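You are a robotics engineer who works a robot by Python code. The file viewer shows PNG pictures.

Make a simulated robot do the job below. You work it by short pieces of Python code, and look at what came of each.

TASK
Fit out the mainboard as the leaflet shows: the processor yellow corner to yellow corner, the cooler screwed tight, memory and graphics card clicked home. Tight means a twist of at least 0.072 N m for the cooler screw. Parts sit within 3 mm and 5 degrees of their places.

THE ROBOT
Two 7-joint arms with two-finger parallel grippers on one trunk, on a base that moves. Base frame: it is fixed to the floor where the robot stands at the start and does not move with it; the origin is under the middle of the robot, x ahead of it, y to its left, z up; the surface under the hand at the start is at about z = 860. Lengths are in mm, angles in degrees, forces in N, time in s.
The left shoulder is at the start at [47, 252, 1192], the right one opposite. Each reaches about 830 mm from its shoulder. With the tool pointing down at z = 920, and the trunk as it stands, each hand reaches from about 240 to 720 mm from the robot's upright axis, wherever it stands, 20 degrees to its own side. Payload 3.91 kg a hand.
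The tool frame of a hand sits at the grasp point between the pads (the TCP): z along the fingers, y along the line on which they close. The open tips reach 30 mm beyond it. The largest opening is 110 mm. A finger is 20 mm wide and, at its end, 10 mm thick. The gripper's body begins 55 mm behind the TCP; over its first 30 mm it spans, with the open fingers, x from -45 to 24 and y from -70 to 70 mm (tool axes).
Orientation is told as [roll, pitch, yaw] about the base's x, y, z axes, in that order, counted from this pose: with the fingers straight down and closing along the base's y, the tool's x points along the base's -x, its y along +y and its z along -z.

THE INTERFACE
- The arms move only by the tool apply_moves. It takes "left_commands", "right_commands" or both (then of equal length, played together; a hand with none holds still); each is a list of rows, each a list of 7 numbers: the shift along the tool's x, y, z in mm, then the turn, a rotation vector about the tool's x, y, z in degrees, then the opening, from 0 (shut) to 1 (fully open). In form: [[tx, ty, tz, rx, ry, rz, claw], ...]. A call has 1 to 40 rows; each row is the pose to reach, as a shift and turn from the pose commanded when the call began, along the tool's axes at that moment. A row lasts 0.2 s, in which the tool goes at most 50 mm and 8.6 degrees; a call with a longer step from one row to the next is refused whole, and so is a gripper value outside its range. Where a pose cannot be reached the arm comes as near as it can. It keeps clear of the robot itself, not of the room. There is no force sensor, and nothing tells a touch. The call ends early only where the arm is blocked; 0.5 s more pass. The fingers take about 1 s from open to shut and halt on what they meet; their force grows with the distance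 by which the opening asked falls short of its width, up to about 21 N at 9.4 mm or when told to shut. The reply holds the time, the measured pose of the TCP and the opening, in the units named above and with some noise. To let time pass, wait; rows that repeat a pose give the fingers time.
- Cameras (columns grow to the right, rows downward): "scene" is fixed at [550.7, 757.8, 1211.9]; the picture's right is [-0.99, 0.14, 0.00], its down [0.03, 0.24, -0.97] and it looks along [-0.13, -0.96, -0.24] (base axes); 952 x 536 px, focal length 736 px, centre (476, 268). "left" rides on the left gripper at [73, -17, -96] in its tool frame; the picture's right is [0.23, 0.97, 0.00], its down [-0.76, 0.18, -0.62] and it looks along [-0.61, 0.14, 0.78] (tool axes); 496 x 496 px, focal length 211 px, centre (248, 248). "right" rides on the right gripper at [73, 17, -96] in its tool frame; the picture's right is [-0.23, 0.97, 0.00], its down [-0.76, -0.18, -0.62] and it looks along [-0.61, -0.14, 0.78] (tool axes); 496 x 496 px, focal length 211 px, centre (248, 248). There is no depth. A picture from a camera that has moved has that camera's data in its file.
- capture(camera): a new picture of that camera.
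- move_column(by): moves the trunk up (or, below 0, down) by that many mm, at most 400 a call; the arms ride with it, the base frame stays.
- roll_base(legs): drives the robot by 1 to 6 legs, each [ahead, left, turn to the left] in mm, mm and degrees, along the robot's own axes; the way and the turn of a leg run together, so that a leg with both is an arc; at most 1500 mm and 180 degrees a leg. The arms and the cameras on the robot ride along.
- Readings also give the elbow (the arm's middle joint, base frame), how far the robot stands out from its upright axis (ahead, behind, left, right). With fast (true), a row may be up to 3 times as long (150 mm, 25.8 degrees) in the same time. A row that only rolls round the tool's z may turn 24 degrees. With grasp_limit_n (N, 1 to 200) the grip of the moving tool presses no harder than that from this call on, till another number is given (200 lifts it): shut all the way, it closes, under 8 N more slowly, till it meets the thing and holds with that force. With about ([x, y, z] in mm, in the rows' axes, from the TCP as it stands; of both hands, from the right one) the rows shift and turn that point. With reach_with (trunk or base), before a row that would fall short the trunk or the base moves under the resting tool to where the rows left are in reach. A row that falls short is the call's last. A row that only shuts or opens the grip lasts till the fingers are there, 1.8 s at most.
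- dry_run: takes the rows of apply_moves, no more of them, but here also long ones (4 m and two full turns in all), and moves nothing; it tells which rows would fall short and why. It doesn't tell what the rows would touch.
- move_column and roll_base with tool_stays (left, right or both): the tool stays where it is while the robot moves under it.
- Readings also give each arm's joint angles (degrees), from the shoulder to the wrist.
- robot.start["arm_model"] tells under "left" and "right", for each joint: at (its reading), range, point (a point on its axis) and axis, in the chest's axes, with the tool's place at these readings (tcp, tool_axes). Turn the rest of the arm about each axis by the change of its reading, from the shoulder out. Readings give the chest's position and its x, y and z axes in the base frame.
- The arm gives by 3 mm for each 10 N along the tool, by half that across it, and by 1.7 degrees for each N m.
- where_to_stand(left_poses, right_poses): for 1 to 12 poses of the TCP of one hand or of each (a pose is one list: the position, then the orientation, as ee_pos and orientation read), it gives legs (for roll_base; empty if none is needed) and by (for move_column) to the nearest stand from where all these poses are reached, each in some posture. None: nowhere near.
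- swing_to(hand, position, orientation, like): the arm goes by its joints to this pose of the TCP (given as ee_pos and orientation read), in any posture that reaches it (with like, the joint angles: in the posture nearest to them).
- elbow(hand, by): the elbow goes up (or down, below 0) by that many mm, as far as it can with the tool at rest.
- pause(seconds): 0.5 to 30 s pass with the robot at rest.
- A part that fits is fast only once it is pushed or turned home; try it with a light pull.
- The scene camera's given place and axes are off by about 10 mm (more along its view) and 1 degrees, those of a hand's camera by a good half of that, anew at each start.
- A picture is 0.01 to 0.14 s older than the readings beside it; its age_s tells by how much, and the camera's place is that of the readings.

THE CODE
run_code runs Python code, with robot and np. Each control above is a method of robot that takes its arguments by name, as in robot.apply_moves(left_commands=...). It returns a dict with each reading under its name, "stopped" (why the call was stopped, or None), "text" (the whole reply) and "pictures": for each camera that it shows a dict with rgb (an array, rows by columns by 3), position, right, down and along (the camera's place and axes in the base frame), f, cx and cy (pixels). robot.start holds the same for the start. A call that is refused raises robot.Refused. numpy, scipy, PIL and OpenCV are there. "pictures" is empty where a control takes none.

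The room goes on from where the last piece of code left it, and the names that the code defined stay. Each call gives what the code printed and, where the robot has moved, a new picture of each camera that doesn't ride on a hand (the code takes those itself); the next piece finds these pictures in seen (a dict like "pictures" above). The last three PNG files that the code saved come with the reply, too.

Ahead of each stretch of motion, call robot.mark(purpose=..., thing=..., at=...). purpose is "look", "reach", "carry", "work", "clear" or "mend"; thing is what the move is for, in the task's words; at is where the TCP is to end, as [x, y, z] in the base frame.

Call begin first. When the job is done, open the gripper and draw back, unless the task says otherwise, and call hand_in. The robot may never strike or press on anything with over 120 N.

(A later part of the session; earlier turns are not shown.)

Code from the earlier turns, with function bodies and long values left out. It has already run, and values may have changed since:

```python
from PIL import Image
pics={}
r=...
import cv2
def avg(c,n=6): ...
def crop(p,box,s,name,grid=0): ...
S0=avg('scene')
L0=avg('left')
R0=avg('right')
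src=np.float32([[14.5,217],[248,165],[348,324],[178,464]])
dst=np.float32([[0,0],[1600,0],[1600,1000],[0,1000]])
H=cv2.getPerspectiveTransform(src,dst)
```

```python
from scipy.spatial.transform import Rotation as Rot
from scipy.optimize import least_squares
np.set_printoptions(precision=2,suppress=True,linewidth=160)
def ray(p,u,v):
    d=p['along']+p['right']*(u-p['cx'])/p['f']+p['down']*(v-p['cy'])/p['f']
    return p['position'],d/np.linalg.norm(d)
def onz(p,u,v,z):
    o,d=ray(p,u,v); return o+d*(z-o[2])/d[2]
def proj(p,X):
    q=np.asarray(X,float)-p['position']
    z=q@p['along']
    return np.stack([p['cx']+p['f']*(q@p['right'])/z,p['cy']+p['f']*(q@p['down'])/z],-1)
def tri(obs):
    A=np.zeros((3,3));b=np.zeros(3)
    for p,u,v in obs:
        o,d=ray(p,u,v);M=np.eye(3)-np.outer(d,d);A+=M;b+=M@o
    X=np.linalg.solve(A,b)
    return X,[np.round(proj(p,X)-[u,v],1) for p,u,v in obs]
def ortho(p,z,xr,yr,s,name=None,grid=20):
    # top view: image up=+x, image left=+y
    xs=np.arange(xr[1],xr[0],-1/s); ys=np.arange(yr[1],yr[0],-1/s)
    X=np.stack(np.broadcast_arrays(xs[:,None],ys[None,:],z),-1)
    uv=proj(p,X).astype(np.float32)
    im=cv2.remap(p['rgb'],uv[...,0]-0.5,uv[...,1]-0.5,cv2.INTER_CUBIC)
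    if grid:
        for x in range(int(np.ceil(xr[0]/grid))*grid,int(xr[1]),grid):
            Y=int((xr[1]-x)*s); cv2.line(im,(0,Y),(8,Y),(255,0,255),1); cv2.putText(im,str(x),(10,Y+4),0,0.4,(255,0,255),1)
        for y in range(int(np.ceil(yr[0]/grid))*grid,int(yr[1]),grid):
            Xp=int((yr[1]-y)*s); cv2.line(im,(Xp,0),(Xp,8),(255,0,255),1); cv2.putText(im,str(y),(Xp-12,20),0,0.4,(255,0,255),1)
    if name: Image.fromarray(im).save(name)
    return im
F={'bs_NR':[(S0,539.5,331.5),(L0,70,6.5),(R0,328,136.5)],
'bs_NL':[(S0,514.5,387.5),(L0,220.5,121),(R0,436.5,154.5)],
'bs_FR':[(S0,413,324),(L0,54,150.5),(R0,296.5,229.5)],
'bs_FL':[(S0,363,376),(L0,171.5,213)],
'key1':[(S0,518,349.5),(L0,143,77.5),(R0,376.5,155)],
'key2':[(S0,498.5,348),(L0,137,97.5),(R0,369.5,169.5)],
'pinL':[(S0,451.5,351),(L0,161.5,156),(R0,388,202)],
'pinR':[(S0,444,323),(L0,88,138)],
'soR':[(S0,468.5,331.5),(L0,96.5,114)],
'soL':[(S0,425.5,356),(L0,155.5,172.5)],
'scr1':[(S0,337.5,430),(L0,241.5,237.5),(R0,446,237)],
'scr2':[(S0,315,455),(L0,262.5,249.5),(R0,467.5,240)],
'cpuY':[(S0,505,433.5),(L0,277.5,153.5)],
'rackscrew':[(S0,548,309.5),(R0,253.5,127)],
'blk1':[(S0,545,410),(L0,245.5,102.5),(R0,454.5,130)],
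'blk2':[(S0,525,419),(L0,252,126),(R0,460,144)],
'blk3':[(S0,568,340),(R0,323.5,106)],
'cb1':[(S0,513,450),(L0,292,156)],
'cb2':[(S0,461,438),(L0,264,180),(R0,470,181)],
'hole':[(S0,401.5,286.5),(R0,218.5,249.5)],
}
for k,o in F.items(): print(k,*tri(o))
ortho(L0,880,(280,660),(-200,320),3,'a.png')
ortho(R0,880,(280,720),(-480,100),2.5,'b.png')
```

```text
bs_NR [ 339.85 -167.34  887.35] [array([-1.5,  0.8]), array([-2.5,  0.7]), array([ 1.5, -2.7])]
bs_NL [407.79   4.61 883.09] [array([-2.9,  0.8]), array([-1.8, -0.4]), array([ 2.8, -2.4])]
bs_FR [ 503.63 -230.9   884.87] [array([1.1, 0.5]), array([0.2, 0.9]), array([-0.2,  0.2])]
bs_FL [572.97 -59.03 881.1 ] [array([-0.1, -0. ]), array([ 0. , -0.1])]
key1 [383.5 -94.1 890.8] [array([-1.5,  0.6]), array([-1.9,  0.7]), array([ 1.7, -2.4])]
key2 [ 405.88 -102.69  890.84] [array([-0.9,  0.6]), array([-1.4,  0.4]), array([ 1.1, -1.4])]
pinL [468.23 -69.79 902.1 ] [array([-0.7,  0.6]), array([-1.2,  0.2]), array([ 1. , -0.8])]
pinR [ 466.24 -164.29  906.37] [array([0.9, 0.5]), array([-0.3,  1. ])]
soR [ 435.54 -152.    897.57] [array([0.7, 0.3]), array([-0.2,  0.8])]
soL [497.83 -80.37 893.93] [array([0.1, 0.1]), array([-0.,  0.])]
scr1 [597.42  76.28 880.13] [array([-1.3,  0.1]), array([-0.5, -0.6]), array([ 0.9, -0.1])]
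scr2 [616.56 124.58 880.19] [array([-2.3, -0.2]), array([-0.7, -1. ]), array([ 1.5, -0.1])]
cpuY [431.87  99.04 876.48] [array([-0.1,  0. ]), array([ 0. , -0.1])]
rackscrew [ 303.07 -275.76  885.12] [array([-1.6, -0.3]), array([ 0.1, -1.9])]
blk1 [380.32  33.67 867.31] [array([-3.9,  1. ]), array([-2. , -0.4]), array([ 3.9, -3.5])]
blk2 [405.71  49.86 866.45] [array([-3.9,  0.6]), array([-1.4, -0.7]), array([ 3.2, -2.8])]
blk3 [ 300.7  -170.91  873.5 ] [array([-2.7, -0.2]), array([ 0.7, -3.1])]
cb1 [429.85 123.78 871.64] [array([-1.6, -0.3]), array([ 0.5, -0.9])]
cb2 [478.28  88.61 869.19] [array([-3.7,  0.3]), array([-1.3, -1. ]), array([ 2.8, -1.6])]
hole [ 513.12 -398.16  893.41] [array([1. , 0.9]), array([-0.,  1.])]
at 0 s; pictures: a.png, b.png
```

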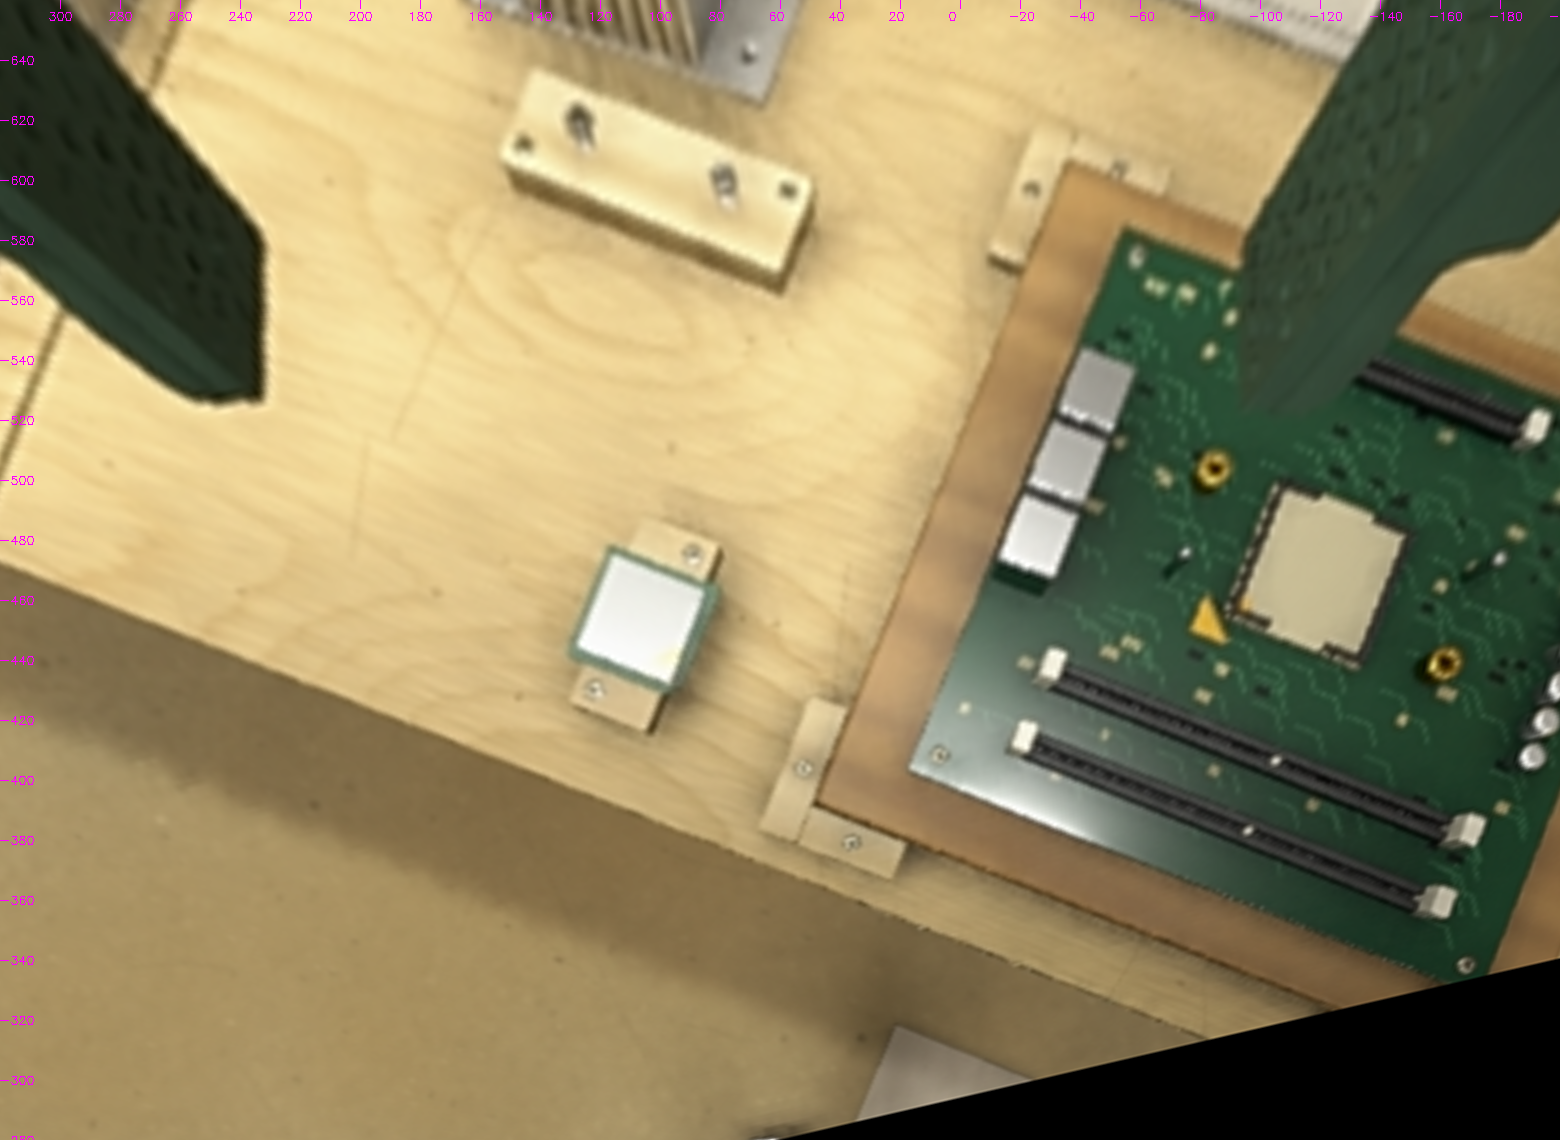

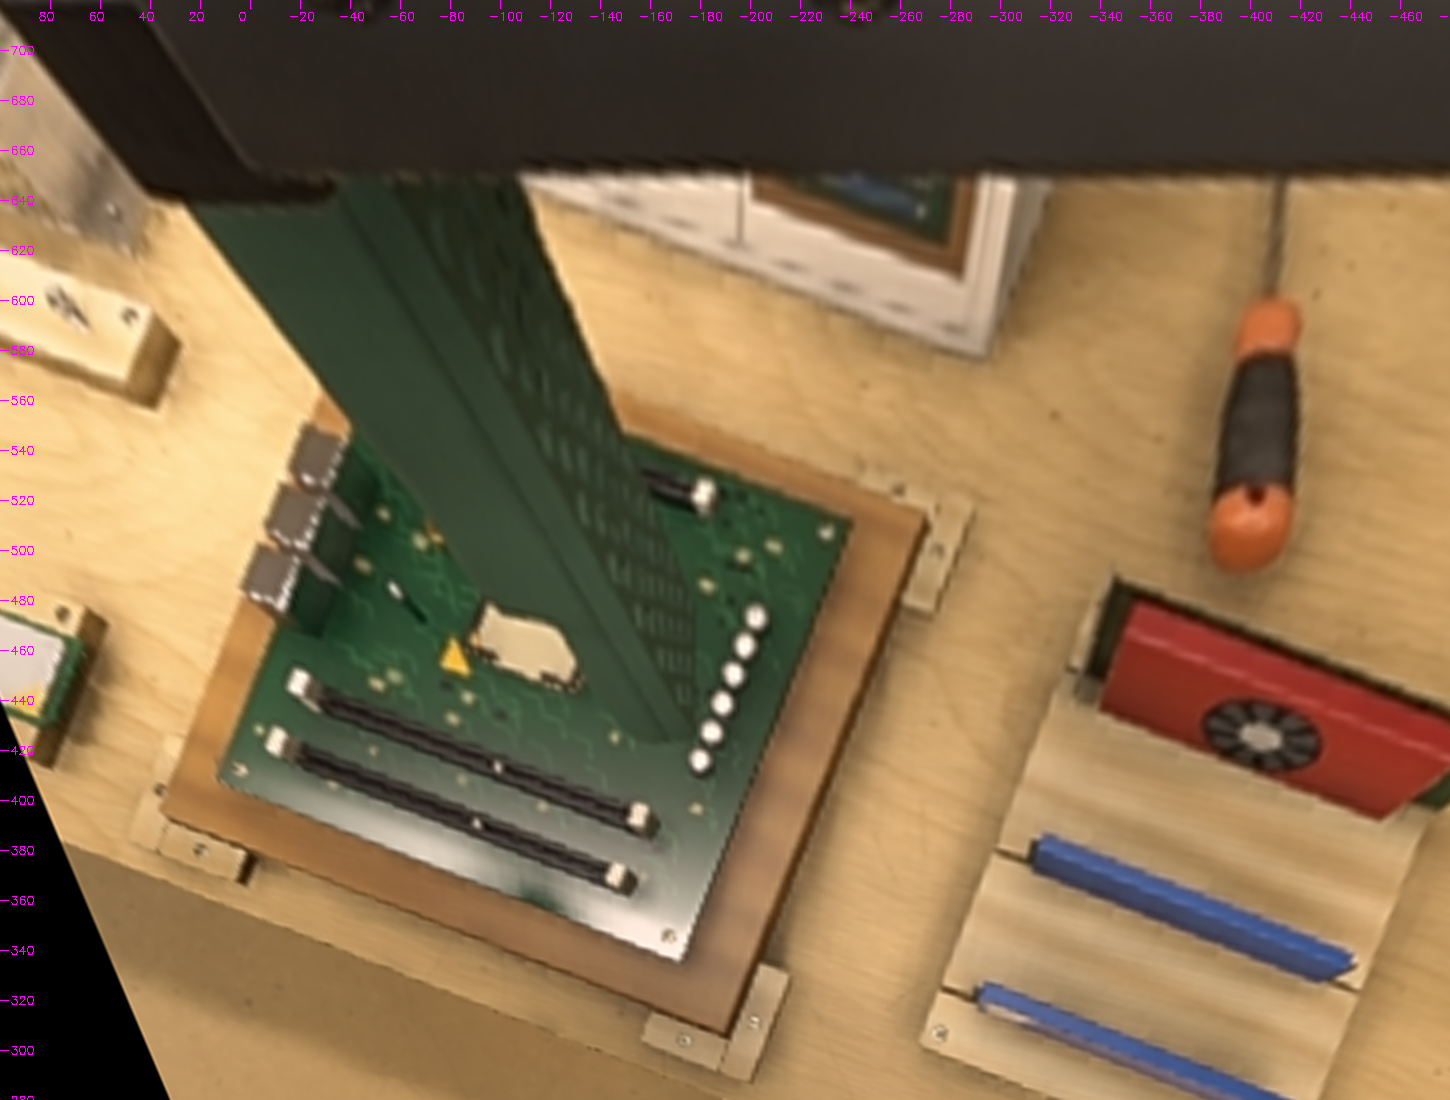

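```python
rs=[robot.capture(camera='left') for i in range(12)]
print(rs[0].keys())
for r in rs: 
    p=r['pictures']['left']; print(p['position'],np.round(p['along'],4).tolist(),np.round(p['right'],4).tolist(),p['age_s'], r.get('t'))
ims=np.array([r['pictures']['left']['rgb'] for r in rs]).astype(float)
print(ims.std(0).mean())
d=robot.dry_run(left_commands=[[0,0,100,0,0,0,1]])
print(d)
```

```text
dict_keys(['stopped', 'text', 'taken', 'pictures'])
[ 355.    34.6 1224. ] [0.6072, 0.1403, -0.7821] [-0.2266, 0.974, -0.0012] 0.039 None
[ 355.    34.6 1224. ] [0.6072, 0.1403, -0.7821] [-0.2266, 0.974, -0.0012] 0.039 None
[ 355.    34.6 1224. ] [0.6072, 0.1403, -0.7821] [-0.2266, 0.974, -0.0012] 0.039 None
[ 355.    34.6 1224. ] [0.6072, 0.1403, -0.7821] [-0.2266, 0.974, -0.0012] 0.039 None
[ 355.    34.6 1224. ] [0.6072, 0.1403, -0.7821] [-0.2266, 0.974, -0.0012] 0.039 None
[ 355.    34.6 1224. ] [0.6072, 0.1403, -0.7821] [-0.2266, 0.974, -0.0012] 0.039 None
[ 355.    34.6 1224. ] [0.6072, 0.1403, -0.7821] [-0.2266, 0.974, -0.0012] 0.039 None
[ 355.    34.6 1224. ] [0.6072, 0.1403, -0.7821] [-0.2266, 0.974, -0.0012] 0.039 None
[ 355.    34.6 1224. ] [0.6072, 0.1403, -0.7821] [-0.2266, 0.974, -0.0012] 0.039 None
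[ 355.    34.6 1224. ] [0.6072, 0.1403, -0.7821] [-0.2266, 0.974, -0.0012] 0.039 None
[ 355.    34.6 1224. ] [0.6072, 0.1403, -0.7821] [-0.2266, 0.974, -0.0012] 0.039 None
[ 355.    34.6 1224. ] [0.6072, 0.1403, -0.7821] [-0.2266, 0.974, -0.0012] 0.039 None
4.290246008317485
{'stopped': None, 'text': 'every row is in reach', 'every row is in reach': '', 'pictures': {}}
at 0 s; pictures: scene
```

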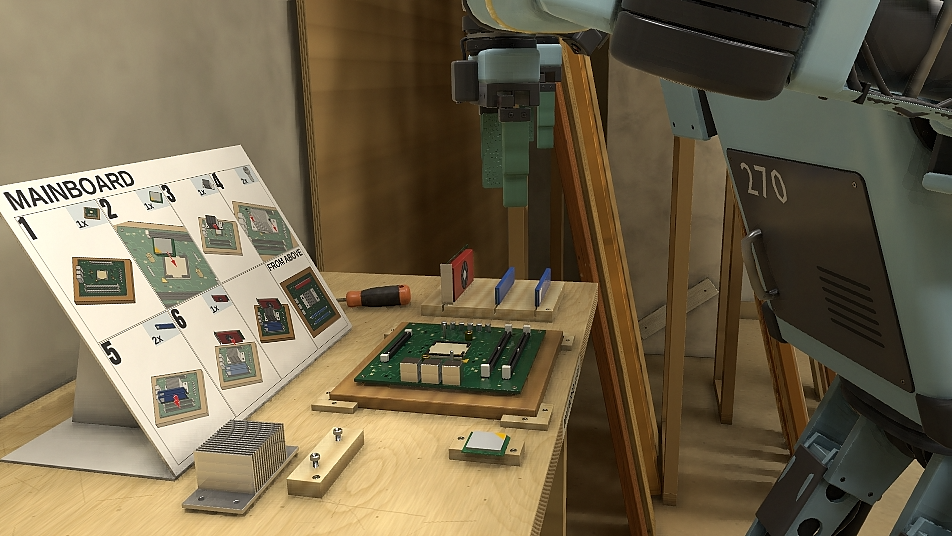

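```python
S0=avg('scene',12);L0=avg('left',12);R0=avg('right',12)
crop(S0,(440,420,535,475),14,'a.png',10)
crop(S0,(410,315,485,370),18,'b.png',10)
crop(S0,(440,20,580,215),6,'c.png',10)
```

```text
at 0 s; pictures: a.png, b.png, c.png
```

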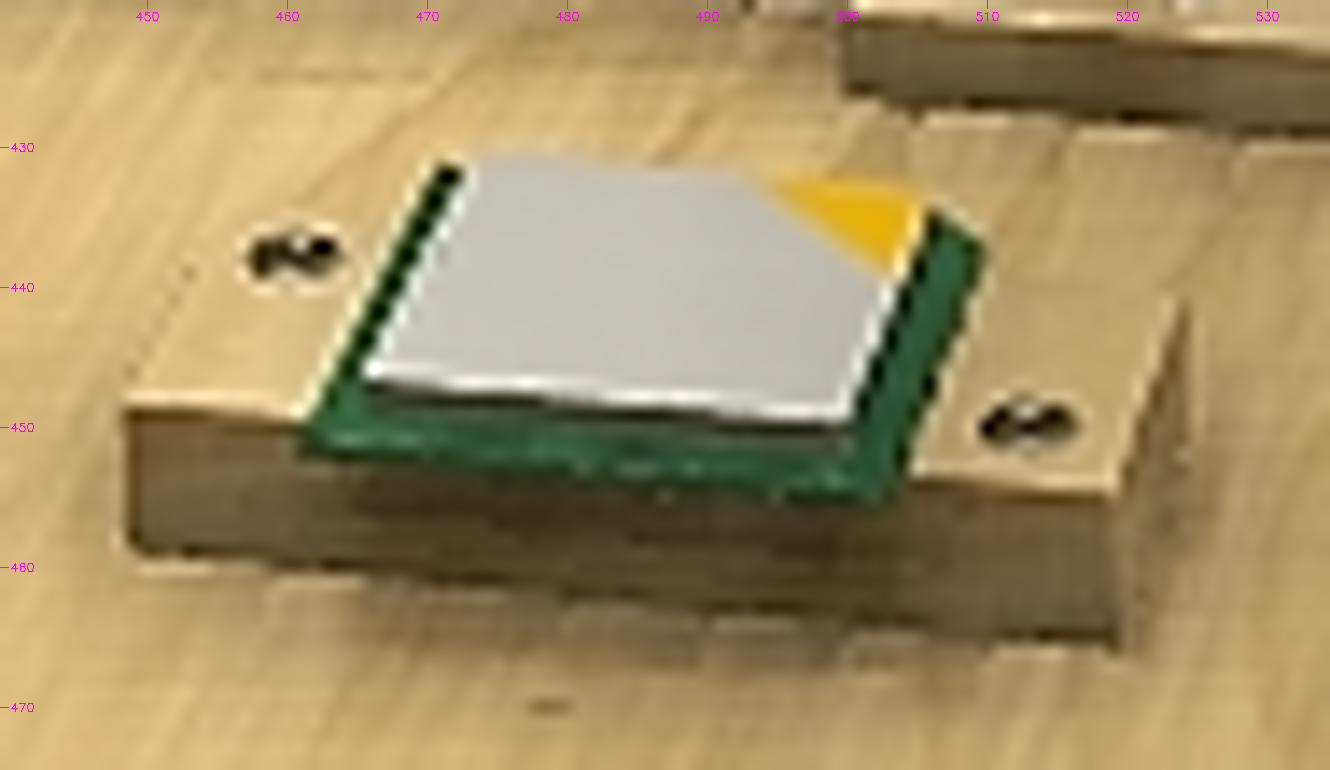

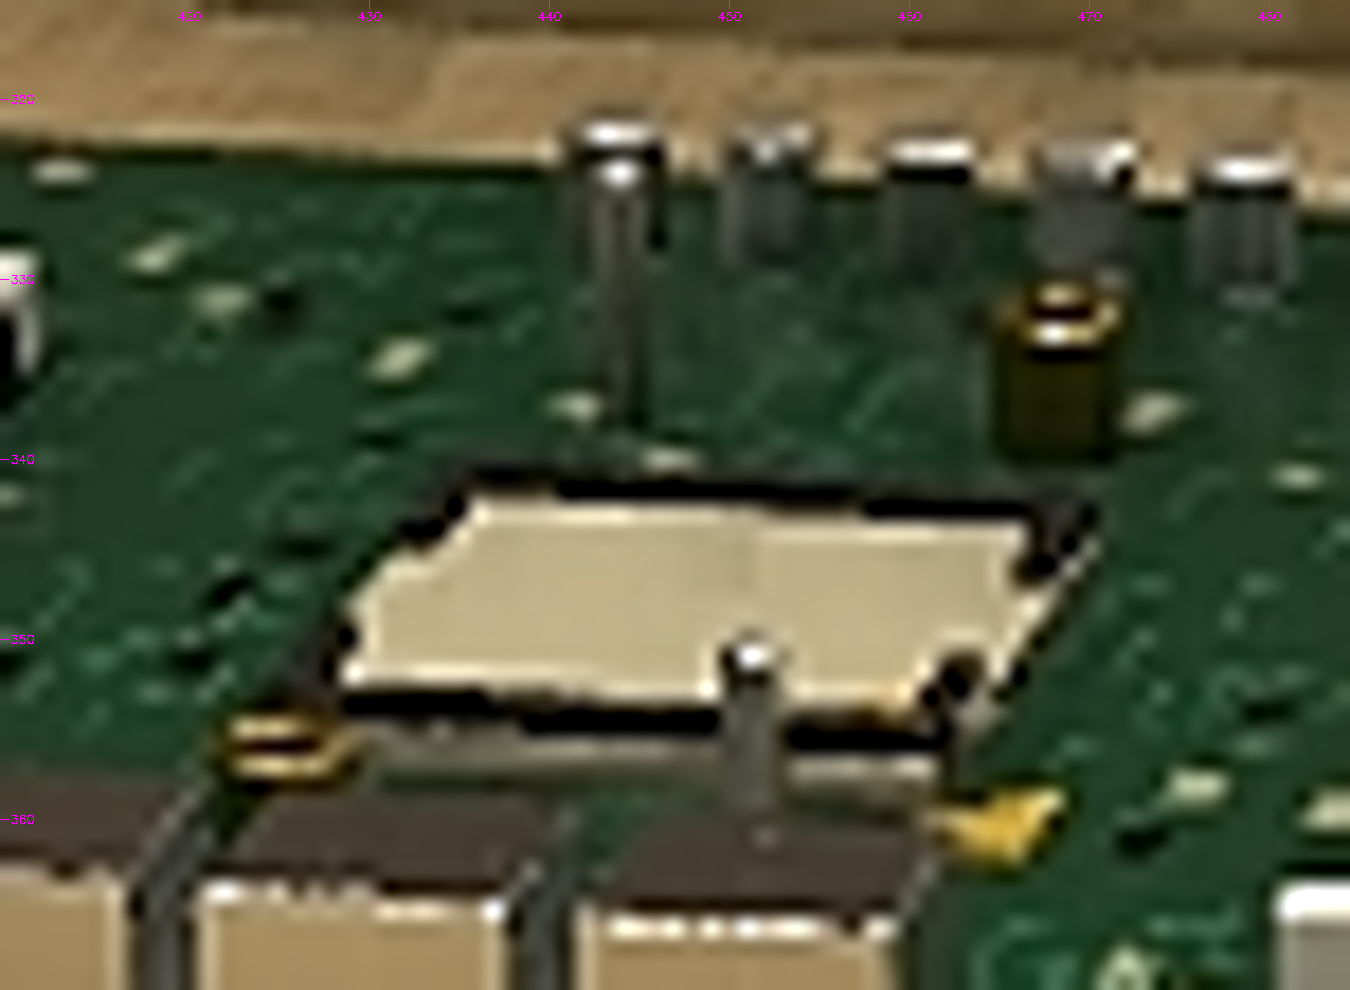

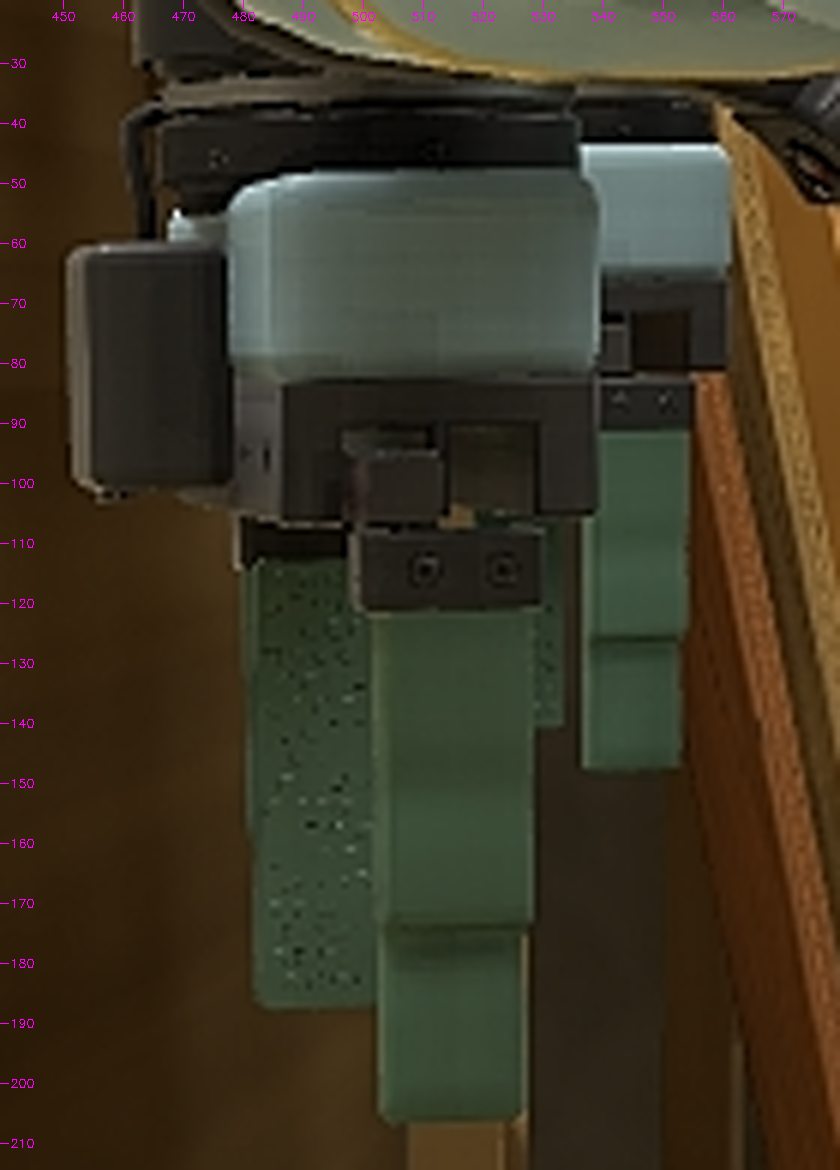

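```python
RZ=np.diag([-1.,1,-1])
def Rm(rpy): return Rot.from_euler('xyz',rpy,degrees=True).as_matrix()@RZ
def rpy_of(R): return Rot.from_matrix(R@RZ.T).as_euler('xyz',degrees=True)
def Ry(yaw): return Rm([0,0,yaw])
st=robot.start
CMD={h:[np.array(st[h+'_ee_pos'],float),Rm(st[h+'_orientation']),1.0] for h in ['left','right']}
last=st
LOG=[]
def seg_rows(start,wps,step=40,astep=8,ease=True):
    # wps: list of (pos,R,open[,step]) ; straight pieces, each cut to rows
    out=[];p0,R0_,g0=start
    for w in wps:
        p1=np.array(w[0],float) if w[0] is not None else p0
        R1=w[1] if w[1] is not None else R0_
        g1=w[2] if len(w)>2 and w[2] is not None else g0
        s=w[3] if len(w)>3 else step
        rv=Rot.from_matrix(R0_.T@R1).as_rotvec()
        n=max(1,int(np.ceil(np.linalg.norm(p1-p0)/s-1e-6)),int(np.ceil(np.degrees(np.linalg.norm(rv))/astep-1e-6)))
        for i in range(1,n+1):
            t=i/n
            out.append((p0+(p1-p0)*t,R0_@Rot.from_rotvec(rv*t).as_matrix(),g0+(g1-g0)*t))
        p0,R0_,g0=p1,R1,g1
    return out
def to_rows(h,poses):
    p0,R0_,g0=CMD[h]
    return [list(map(float,np.r_[R0_.T@(p-p0),np.degrees(Rot.from_matrix(R0_.T@R).as_rotvec()),np.clip(g,0,1)])) for p,R,g in poses]
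def report(r,hs=('left','right')):
    for h in hs:
        print(h,'meas',r[h+'_ee_pos'],r[h+'_orientation'],'w',r[h+'_gripper_width'],'| meas-cmd',np.array(r[h+'_ee_pos'])-CMD[h][0],'| q',r[h+'_joint angles'])
    print('t',r['t'],'stopped:',r['stopped'])
def play(left=None,right=None,quiet=False,**kw):
    global last
    P={'left':left,'right':right}; P={h:list(v) for h,v in P.items() if v}
    n=max(len(v) for v in P.values())
    for h in P: P[h]+= [P[h][-1]]*(n-len(P[h]))
    r=robot.apply_moves(**{h+'_commands':to_rows(h,v) for h,v in P.items()},**kw)
    for h,v in P.items(): CMD[h]=[v[-1][0].copy(),v[-1][1].copy(),v[-1][2]]
    last=r; LOG.append((r['t'],{h:[CMD[h][0].copy(),CMD[h][1].copy(),CMD[h][2]] for h in CMD},{k:v for k,v in r.items() if k!='pictures'}))
    if not quiet: report(r,list(P))
    if r['stopped']: print('TEXT',r['text'])
    return r
def go(h,wps,step=40,astep=8,**kw):
    return play(**{h:seg_rows(CMD[h],wps,step,astep)},**kw)
def dry(h,wps):
    poses=[]
    p0,R0_,g0=CMD[h]
    for w in wps: poses.append((np.array(w[0],float),w[1],1.0))
    return robot.dry_run(**{h+'_commands':to_rows(h,poses)})['text']
TH=-21.3
print(dry('left',[([452,107,990],Ry(TH)),([452,107,900],Ry(TH)),([452,107,960],Ry(TH)),([468,-117,960],Ry(TH-90)),([468,-117,918],Ry(TH-90))]))
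print(dry('left',[([452,107,990],Ry(TH+90)),([452,107,900],Ry(TH+90)),([468,-117,960],Ry(TH)),([468,-117,918],Ry(TH))]))
print(dry('left',[([452,107,990],Ry(TH+90)),([452,107,900],Ry(TH+179)),([468,-117,960],Ry(TH+90)),([468,-117,918],Ry(TH+90))]))
for y in [TH,TH+90,TH-90]:
    print(y,dry('left',[([655,90,990],Ry(y)),([655,90,900],Ry(y)),([468,-117,990],Ry(y)),([468,-117,930],Ry(y))]))
```

```text
left hand would fall short: row 4, 5 (row 4: joint 7 at its end (1 is at the shoulder); short by 96.0 mm and 39.0 degrees; another posture of the arm reaches the last pose; with reach_with the robot looks for a place from which the rows are in reach)
every row is in reach
every row is in reach
-21.3 every row is in reach
68.7 every row is in reach
-111.3 left hand would fall short: row 1, 2, 3, 4 (row 1: joint 7 at its end (1 is at the shoulder); short by 135.0 mm and 56.0 degrees; another posture of the arm reaches the last pose; with reach_with the robot looks for a place from which the rows are in reach)
at 0 s; pictures: scene
```

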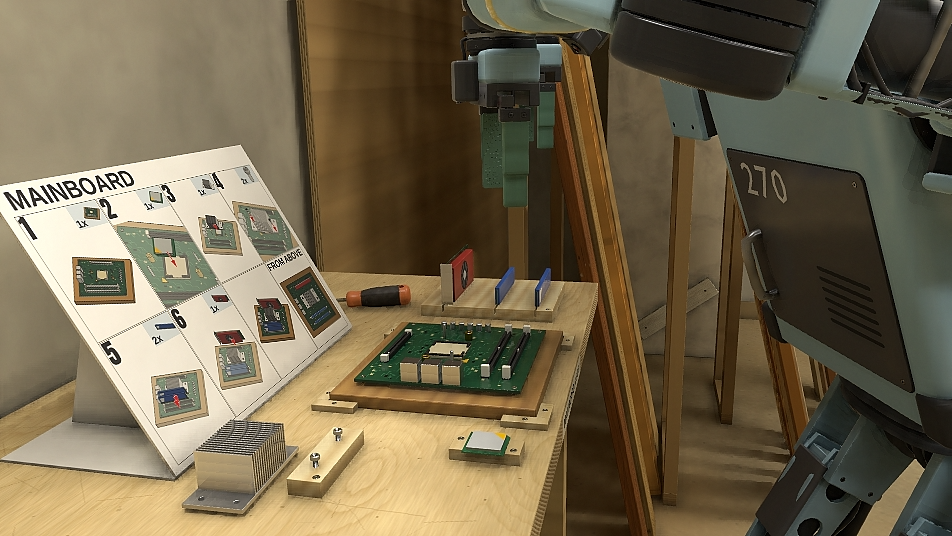

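```python
def path(start,wps,v=40,w=8.2,T=1.6):
    # wps (pos,R,grip[,v]); corners rounded and ends eased by a moving mean over T rows
    P=[start[0]];Rs=[start[1]];G=[start[2]];ts=[0.]
    for x in wps:
        p=np.array(x[0],float) if x[0] is not None else P[-1]
        R=x[1] if x[1] is not None else Rs[-1]
        g=x[2] if len(x)>2 and x[2] is not None else G[-1]
        vv=x[3] if len(x)>3 else v
        a=np.degrees(Rot.from_matrix(Rs[-1].T@R).magnitude())
        dt=max(np.linalg.norm(p-P[-1])/vv,a/w,abs(g-G[-1])*5*0.8,1e-3)
        P.append(p);Rs.append(R);G.append(g);ts.append(ts[-1]+dt)
    from scipy.spatial.transform import Slerp
    sl=Slerp(ts,Rot.from_matrix(Rs));P=np.array(P)
    tot=ts[-1]+T; n=int(np.ceil(tot-0.3)); n=max(n,1)
    while True:
        out=[]
        for i in range(1,n+1):
            t=np.clip(tot*i/n-np.linspace(0,T,9),0,ts[-1])
            out.append((np.array([np.interp(t,ts,P[:,k]).mean() for k in range(3)]),sl(t).mean().as_matrix(),float(np.interp(t,ts,G).mean())))
        out[-1]=(P[-1].copy(),Rs[-1].copy(),G[-1])
        seq=[start]+out
        if all(np.linalg.norm(b[0]-a[0])<49.5 and np.degrees(Rot.from_matrix(a[1].T@b[1]).magnitude())<8.55 for a,b in zip(seq,seq[1:])): return out
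        n+=1
def mv(h,wps,v=40,w=8.2,T=1.6,**kw):
    return play(**{h:path(CMD[h],wps,v,w,T)},**kw)
VIEWS={}
def snap(name,c,n=10):
    p=avg(c,n); p['cam']=c; p['t']=last['t']
    p['cmd']={h:[CMD[h][0].copy(),CMD[h][1].copy(),CMD[h][2]] for h in CMD}
    p['read']={k:v for k,v in last.items() if k not in('pictures','text','arm_model')}
    VIEWS[name]=p; return p
def show(p,name,s=2):
    Image.fromarray(cv2.resize(p['rgb'],None,fx=s,fy=s,interpolation=cv2.INTER_CUBIC)).save(name)
snap('S0','scene');snap('L0','left');snap('R0','right')
robot.mark(purpose='reach',thing='processor',at=[452,107,902])
mv('left',[([444,85,1020],Ry(80),0.75)])
show(snap('L1','left'),'a.png');snap('S1','scene')
print(VIEWS['L1']['position'])
```

```text
left meas [443.7, 87.1, 1020.8] [-0.2, -0.1, 80.1] w 83.3 | meas-cmd [-0.3  2.1  0.8] | q [113.5, 28.0, -90.2, 107.0, -87.4, 90.3, -20.9]
t 2.9 stopped: None
[ 446.7   12.3 1117.8]
at 3 s; pictures: scene, a.png
```

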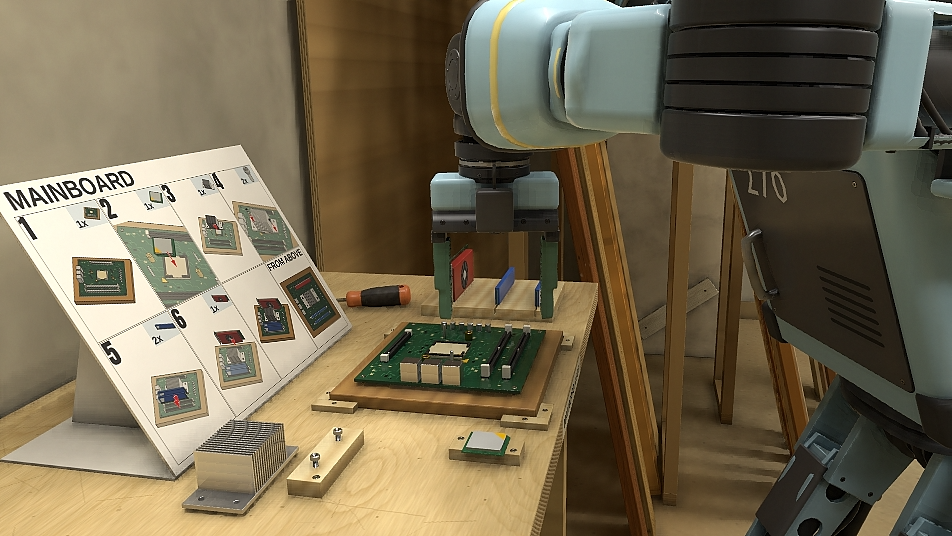

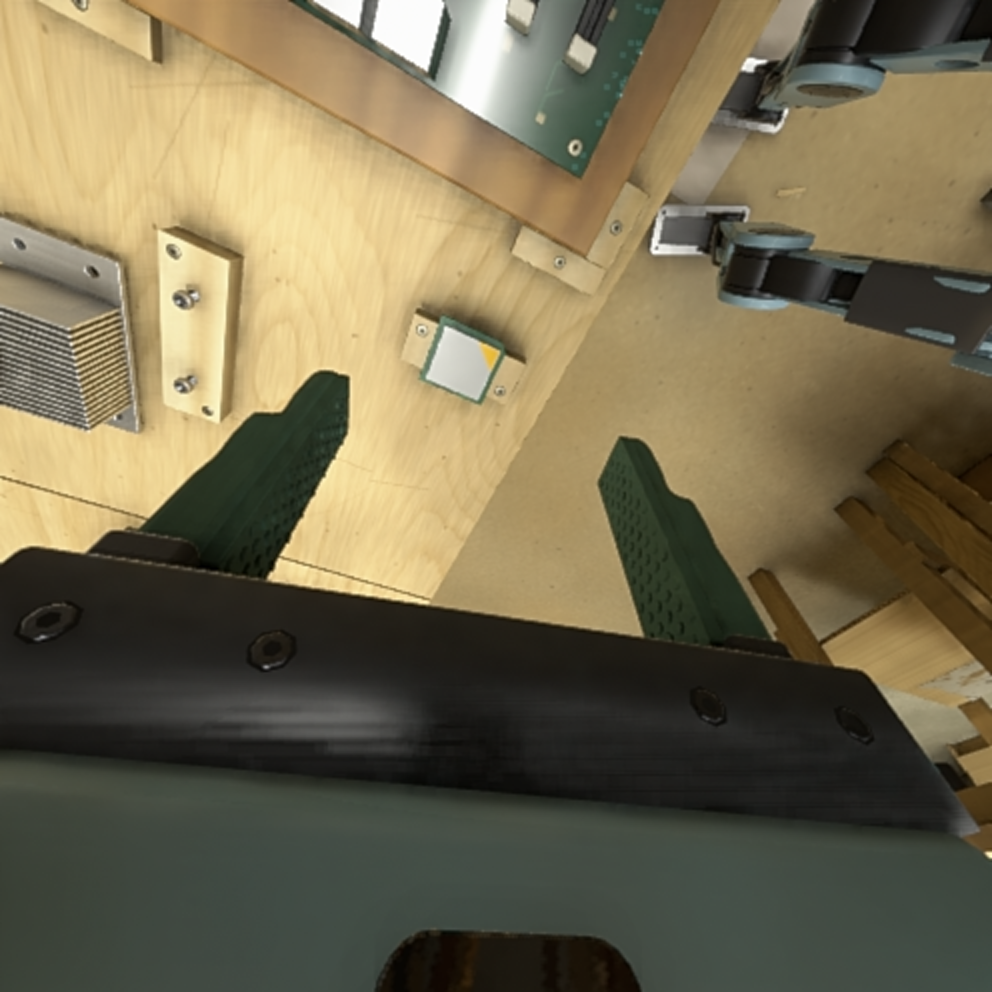

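```python
L1=VIEWS['L1'];L0=VIEWS['L0'];S0=VIEWS['S0'];R0=VIEWS['R0']
crop(L1,(190,100,330,215),10,'a.png',10)
crop(L1,(0,100,135,225),10,'b.png',10)
crop(L0,(235,80,315,195),10,'c.png',10)
```

```text
at 3 s; pictures: a.png, b.png, c.png
```

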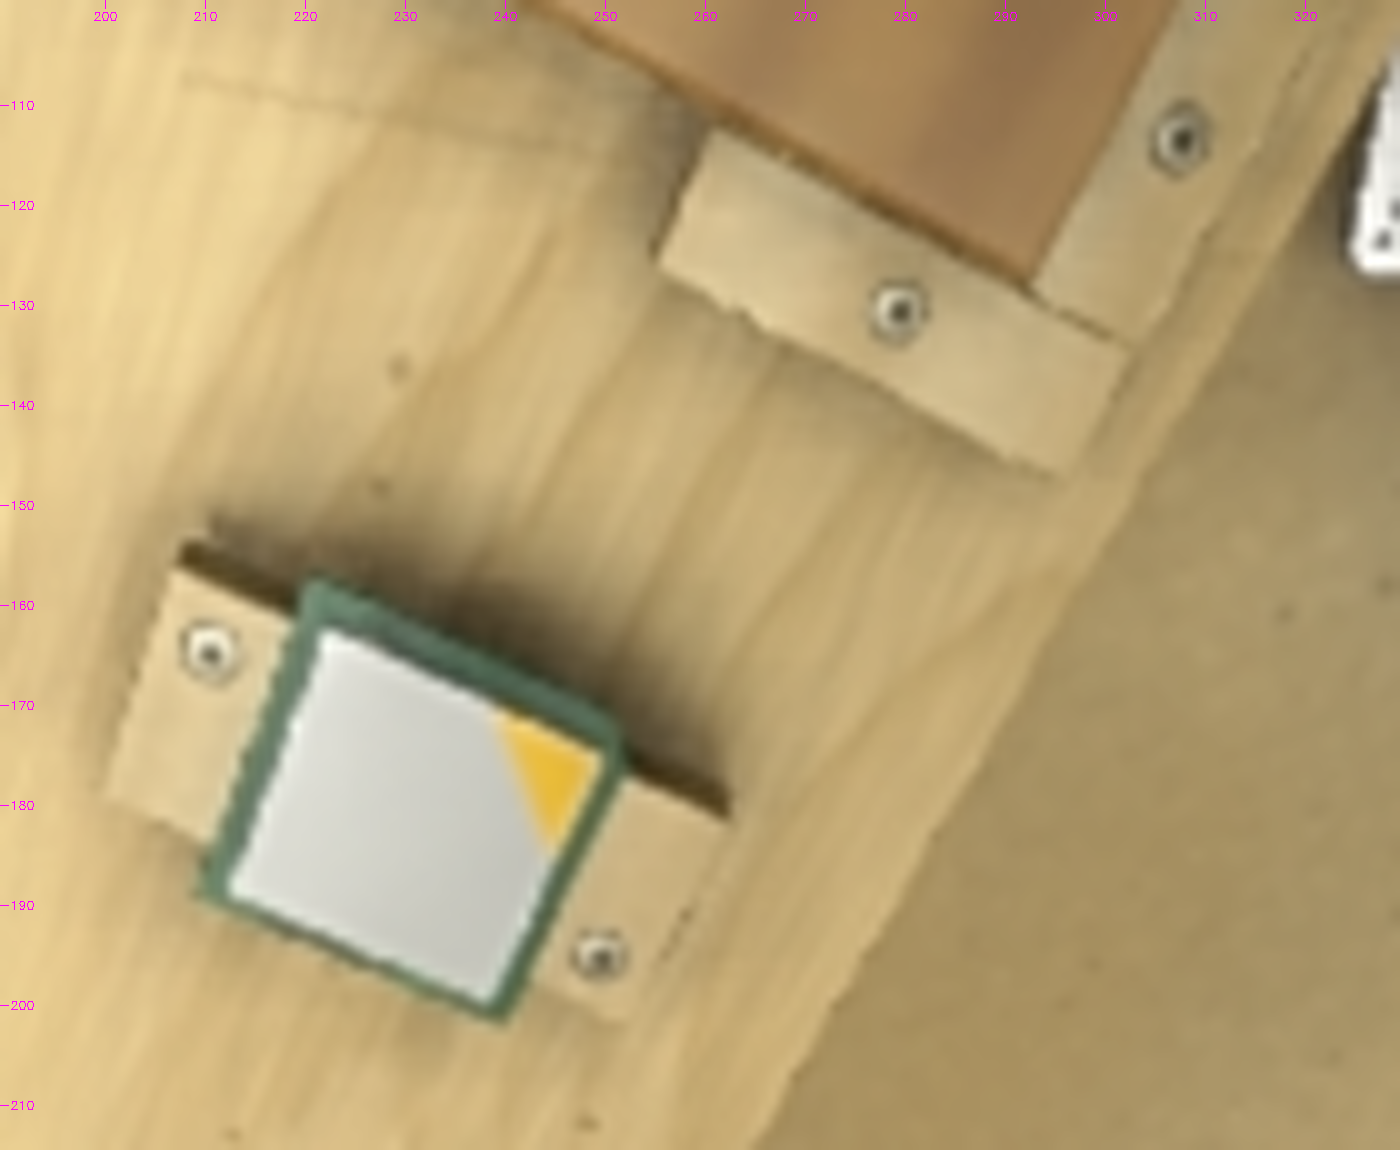

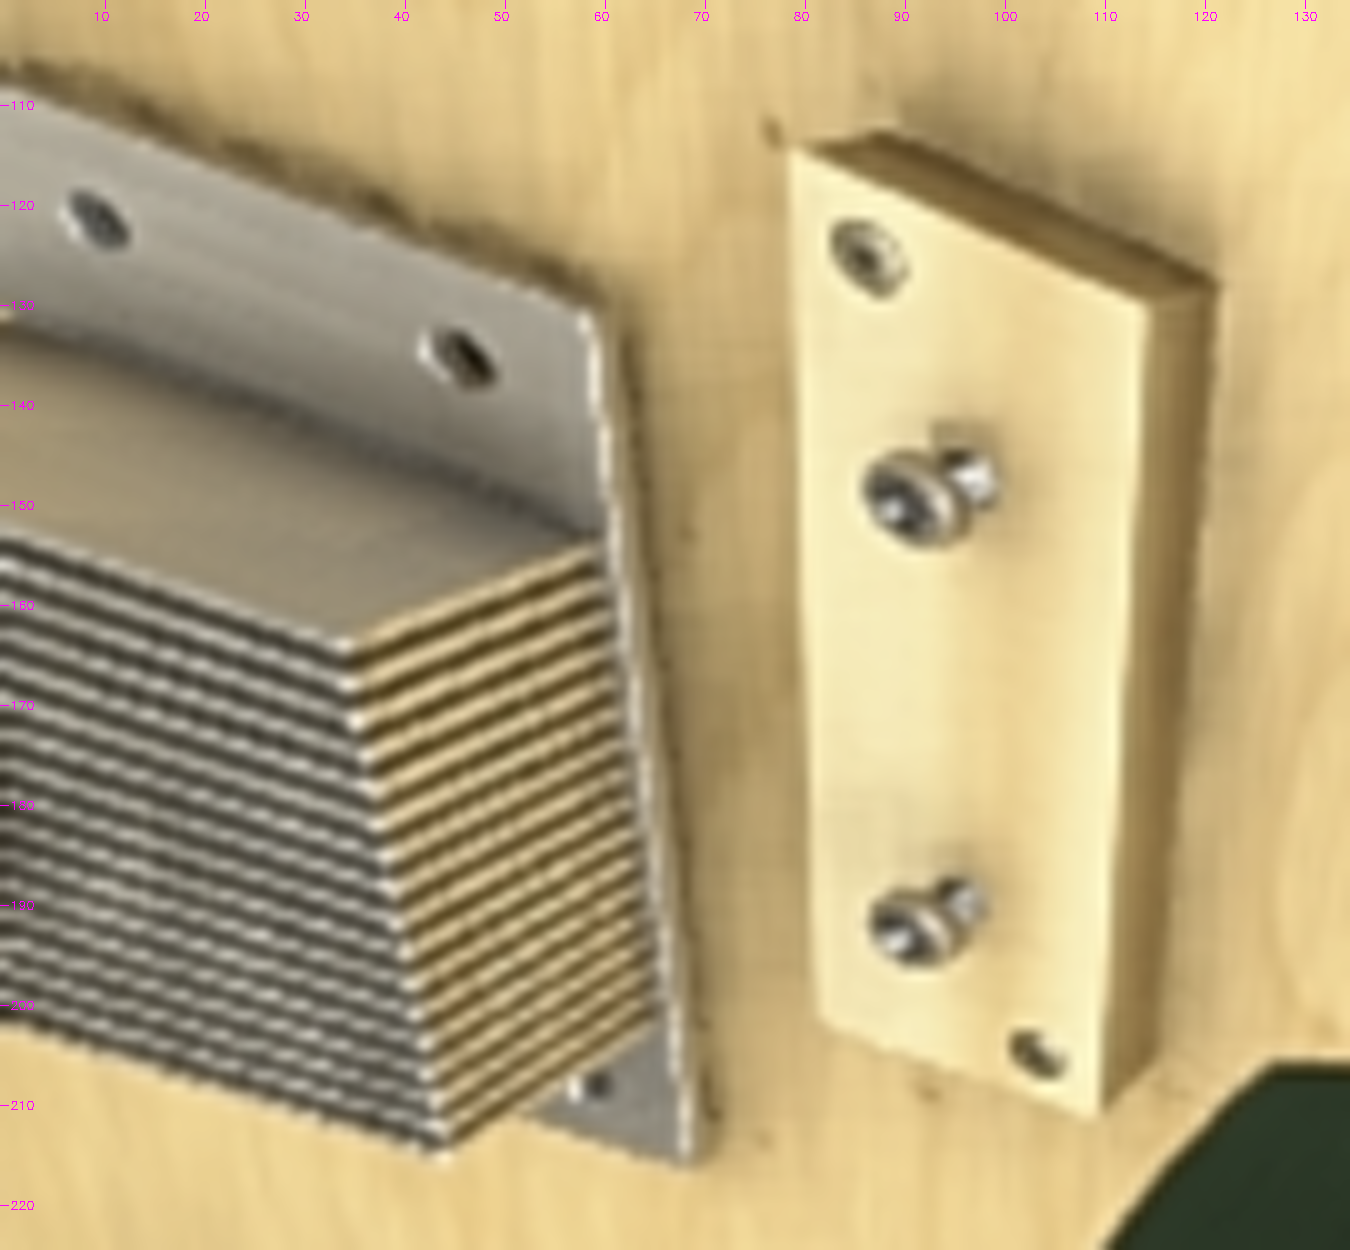

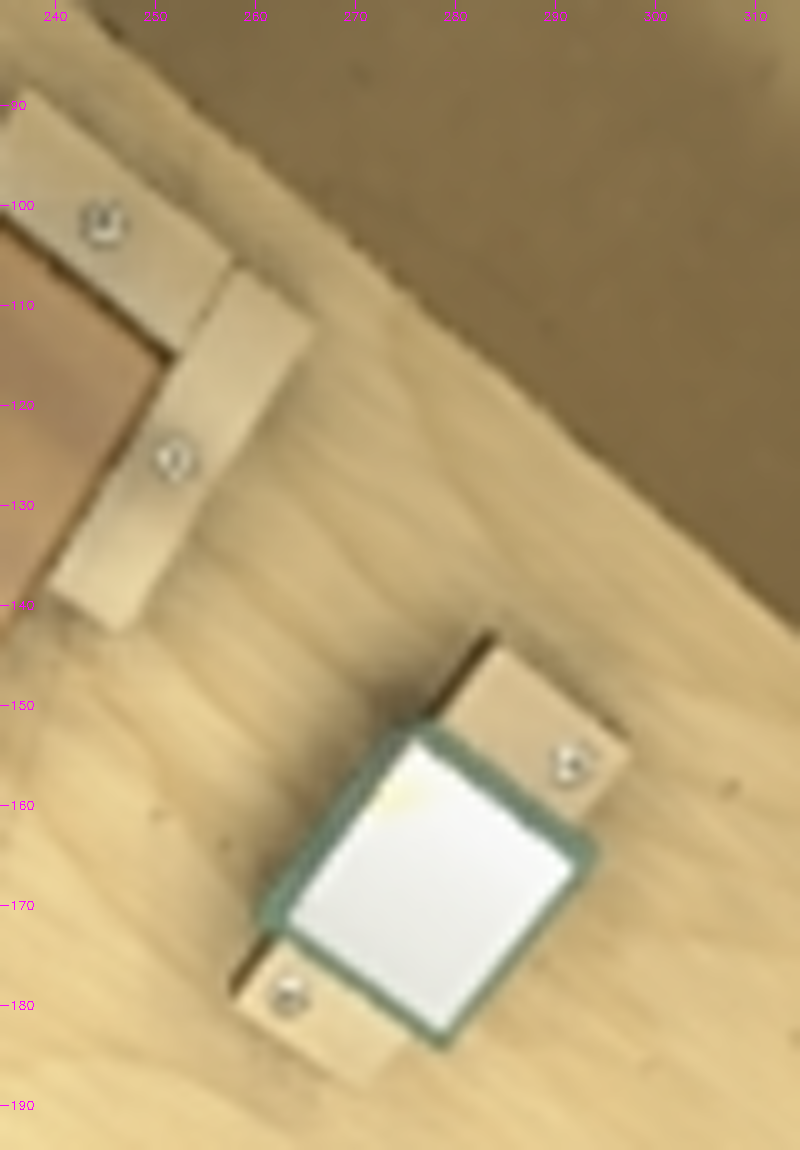

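```python
C={'NR':[(L1,250.6,175.5),(L0,276.5,153.5),(S0,506.3,433.7)],'FR':[(L1,222.2,162.8),(L0,263.5,171.8),(S0,473.7,430.9)],
'FL':[(L1,212.6,188.8),(L0,279.1,183.0),(S0,465.9,447.1)],'NL':[(L1,238.6,200.0),(L0,292.8,166.8),(S0,500.9,450.0)]}
X={k:tri(o)[0] for k,o in C.items()}
for k,o in C.items(): print(k,tri(o),tri(o[:2])[0])
c=np.mean(list(X.values()),0);print(c)
d=X['FR']-X['NR']+X['FL']-X['NL'];print(np.degrees(np.arctan2(d[1],d[0])))
mv('left',[([c[0],c[1]-1,940],Ry(TH+180),0.5)])
show(snap('L2','left'),'a.png');snap('S2','scene')
```

```text
NR (array([434.33,  98.36, 875.44]), [array([4.8, 0.2]), array([0. , 1.3]), array([-4. ,  0.6])]) [438.12 103.04 856.77]
FR (array([466.1 ,  86.22, 875.31]), [array([5.6, 0.3]), array([0. , 1.1]), array([-4.7,  0. ])]) [473.22  91.04 852.54]
FL (array([478.17, 117.3 , 874.78]), [array([5.3, 0.2]), array([0.1, 0.9]), array([-5.2, -0.3])]) [485.33 123.02 856.54]
NL (array([446.7 , 130.1 , 875.53]), [array([4.9, 0.5]), array([0.1, 0.6]), array([-5.7,  0.3])]) [451.81 135.83 859.04]
[456.33 108.   875.27]
-21.515803049350804
left meas [456.4, 107.8, 940.4] [-0.1, -0.2, 158.9] w 55.3 | meas-cmd [0.07 0.8  0.4 ] | q [106.3, 30.4, -95.3, 104.8, -95.5, 83.9, 53.8]
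t 5.5 stopped: None
at 6 s; pictures: scene, a.png
```

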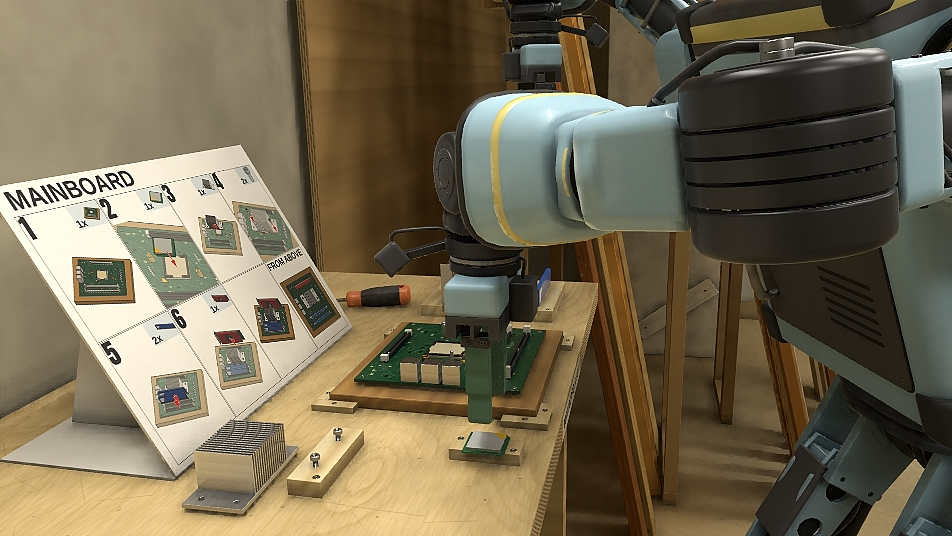

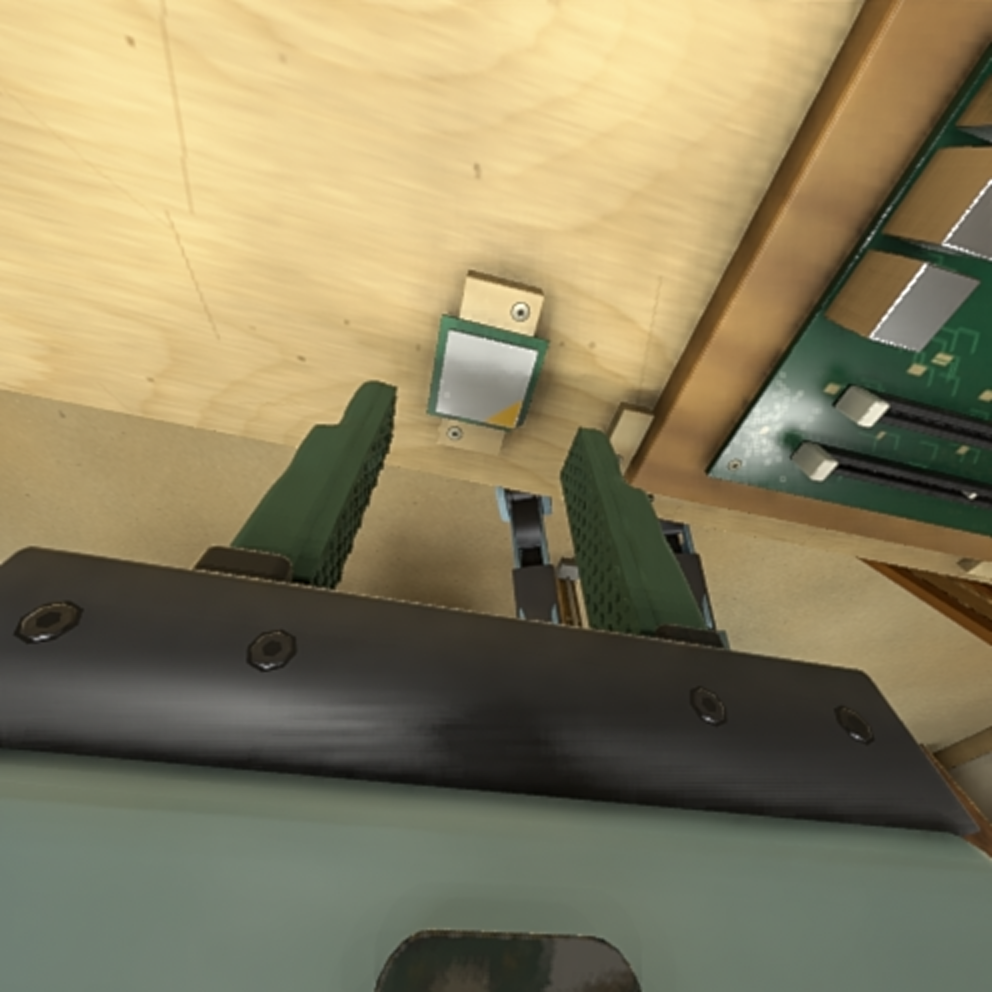

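```python
L2=VIEWS['L2']
crop(L2,(170,125,320,255),10,'a.png',10)
crop(L2,(340,110,496,260),9,'b.png',10)
crop(L1,(140,0,340,100),7,'c.png',10)
print(L2['position'])
```

```text
[ 530.3   99.  1037.2]
at 6 s; pictures: a.png, b.png, c.png
```

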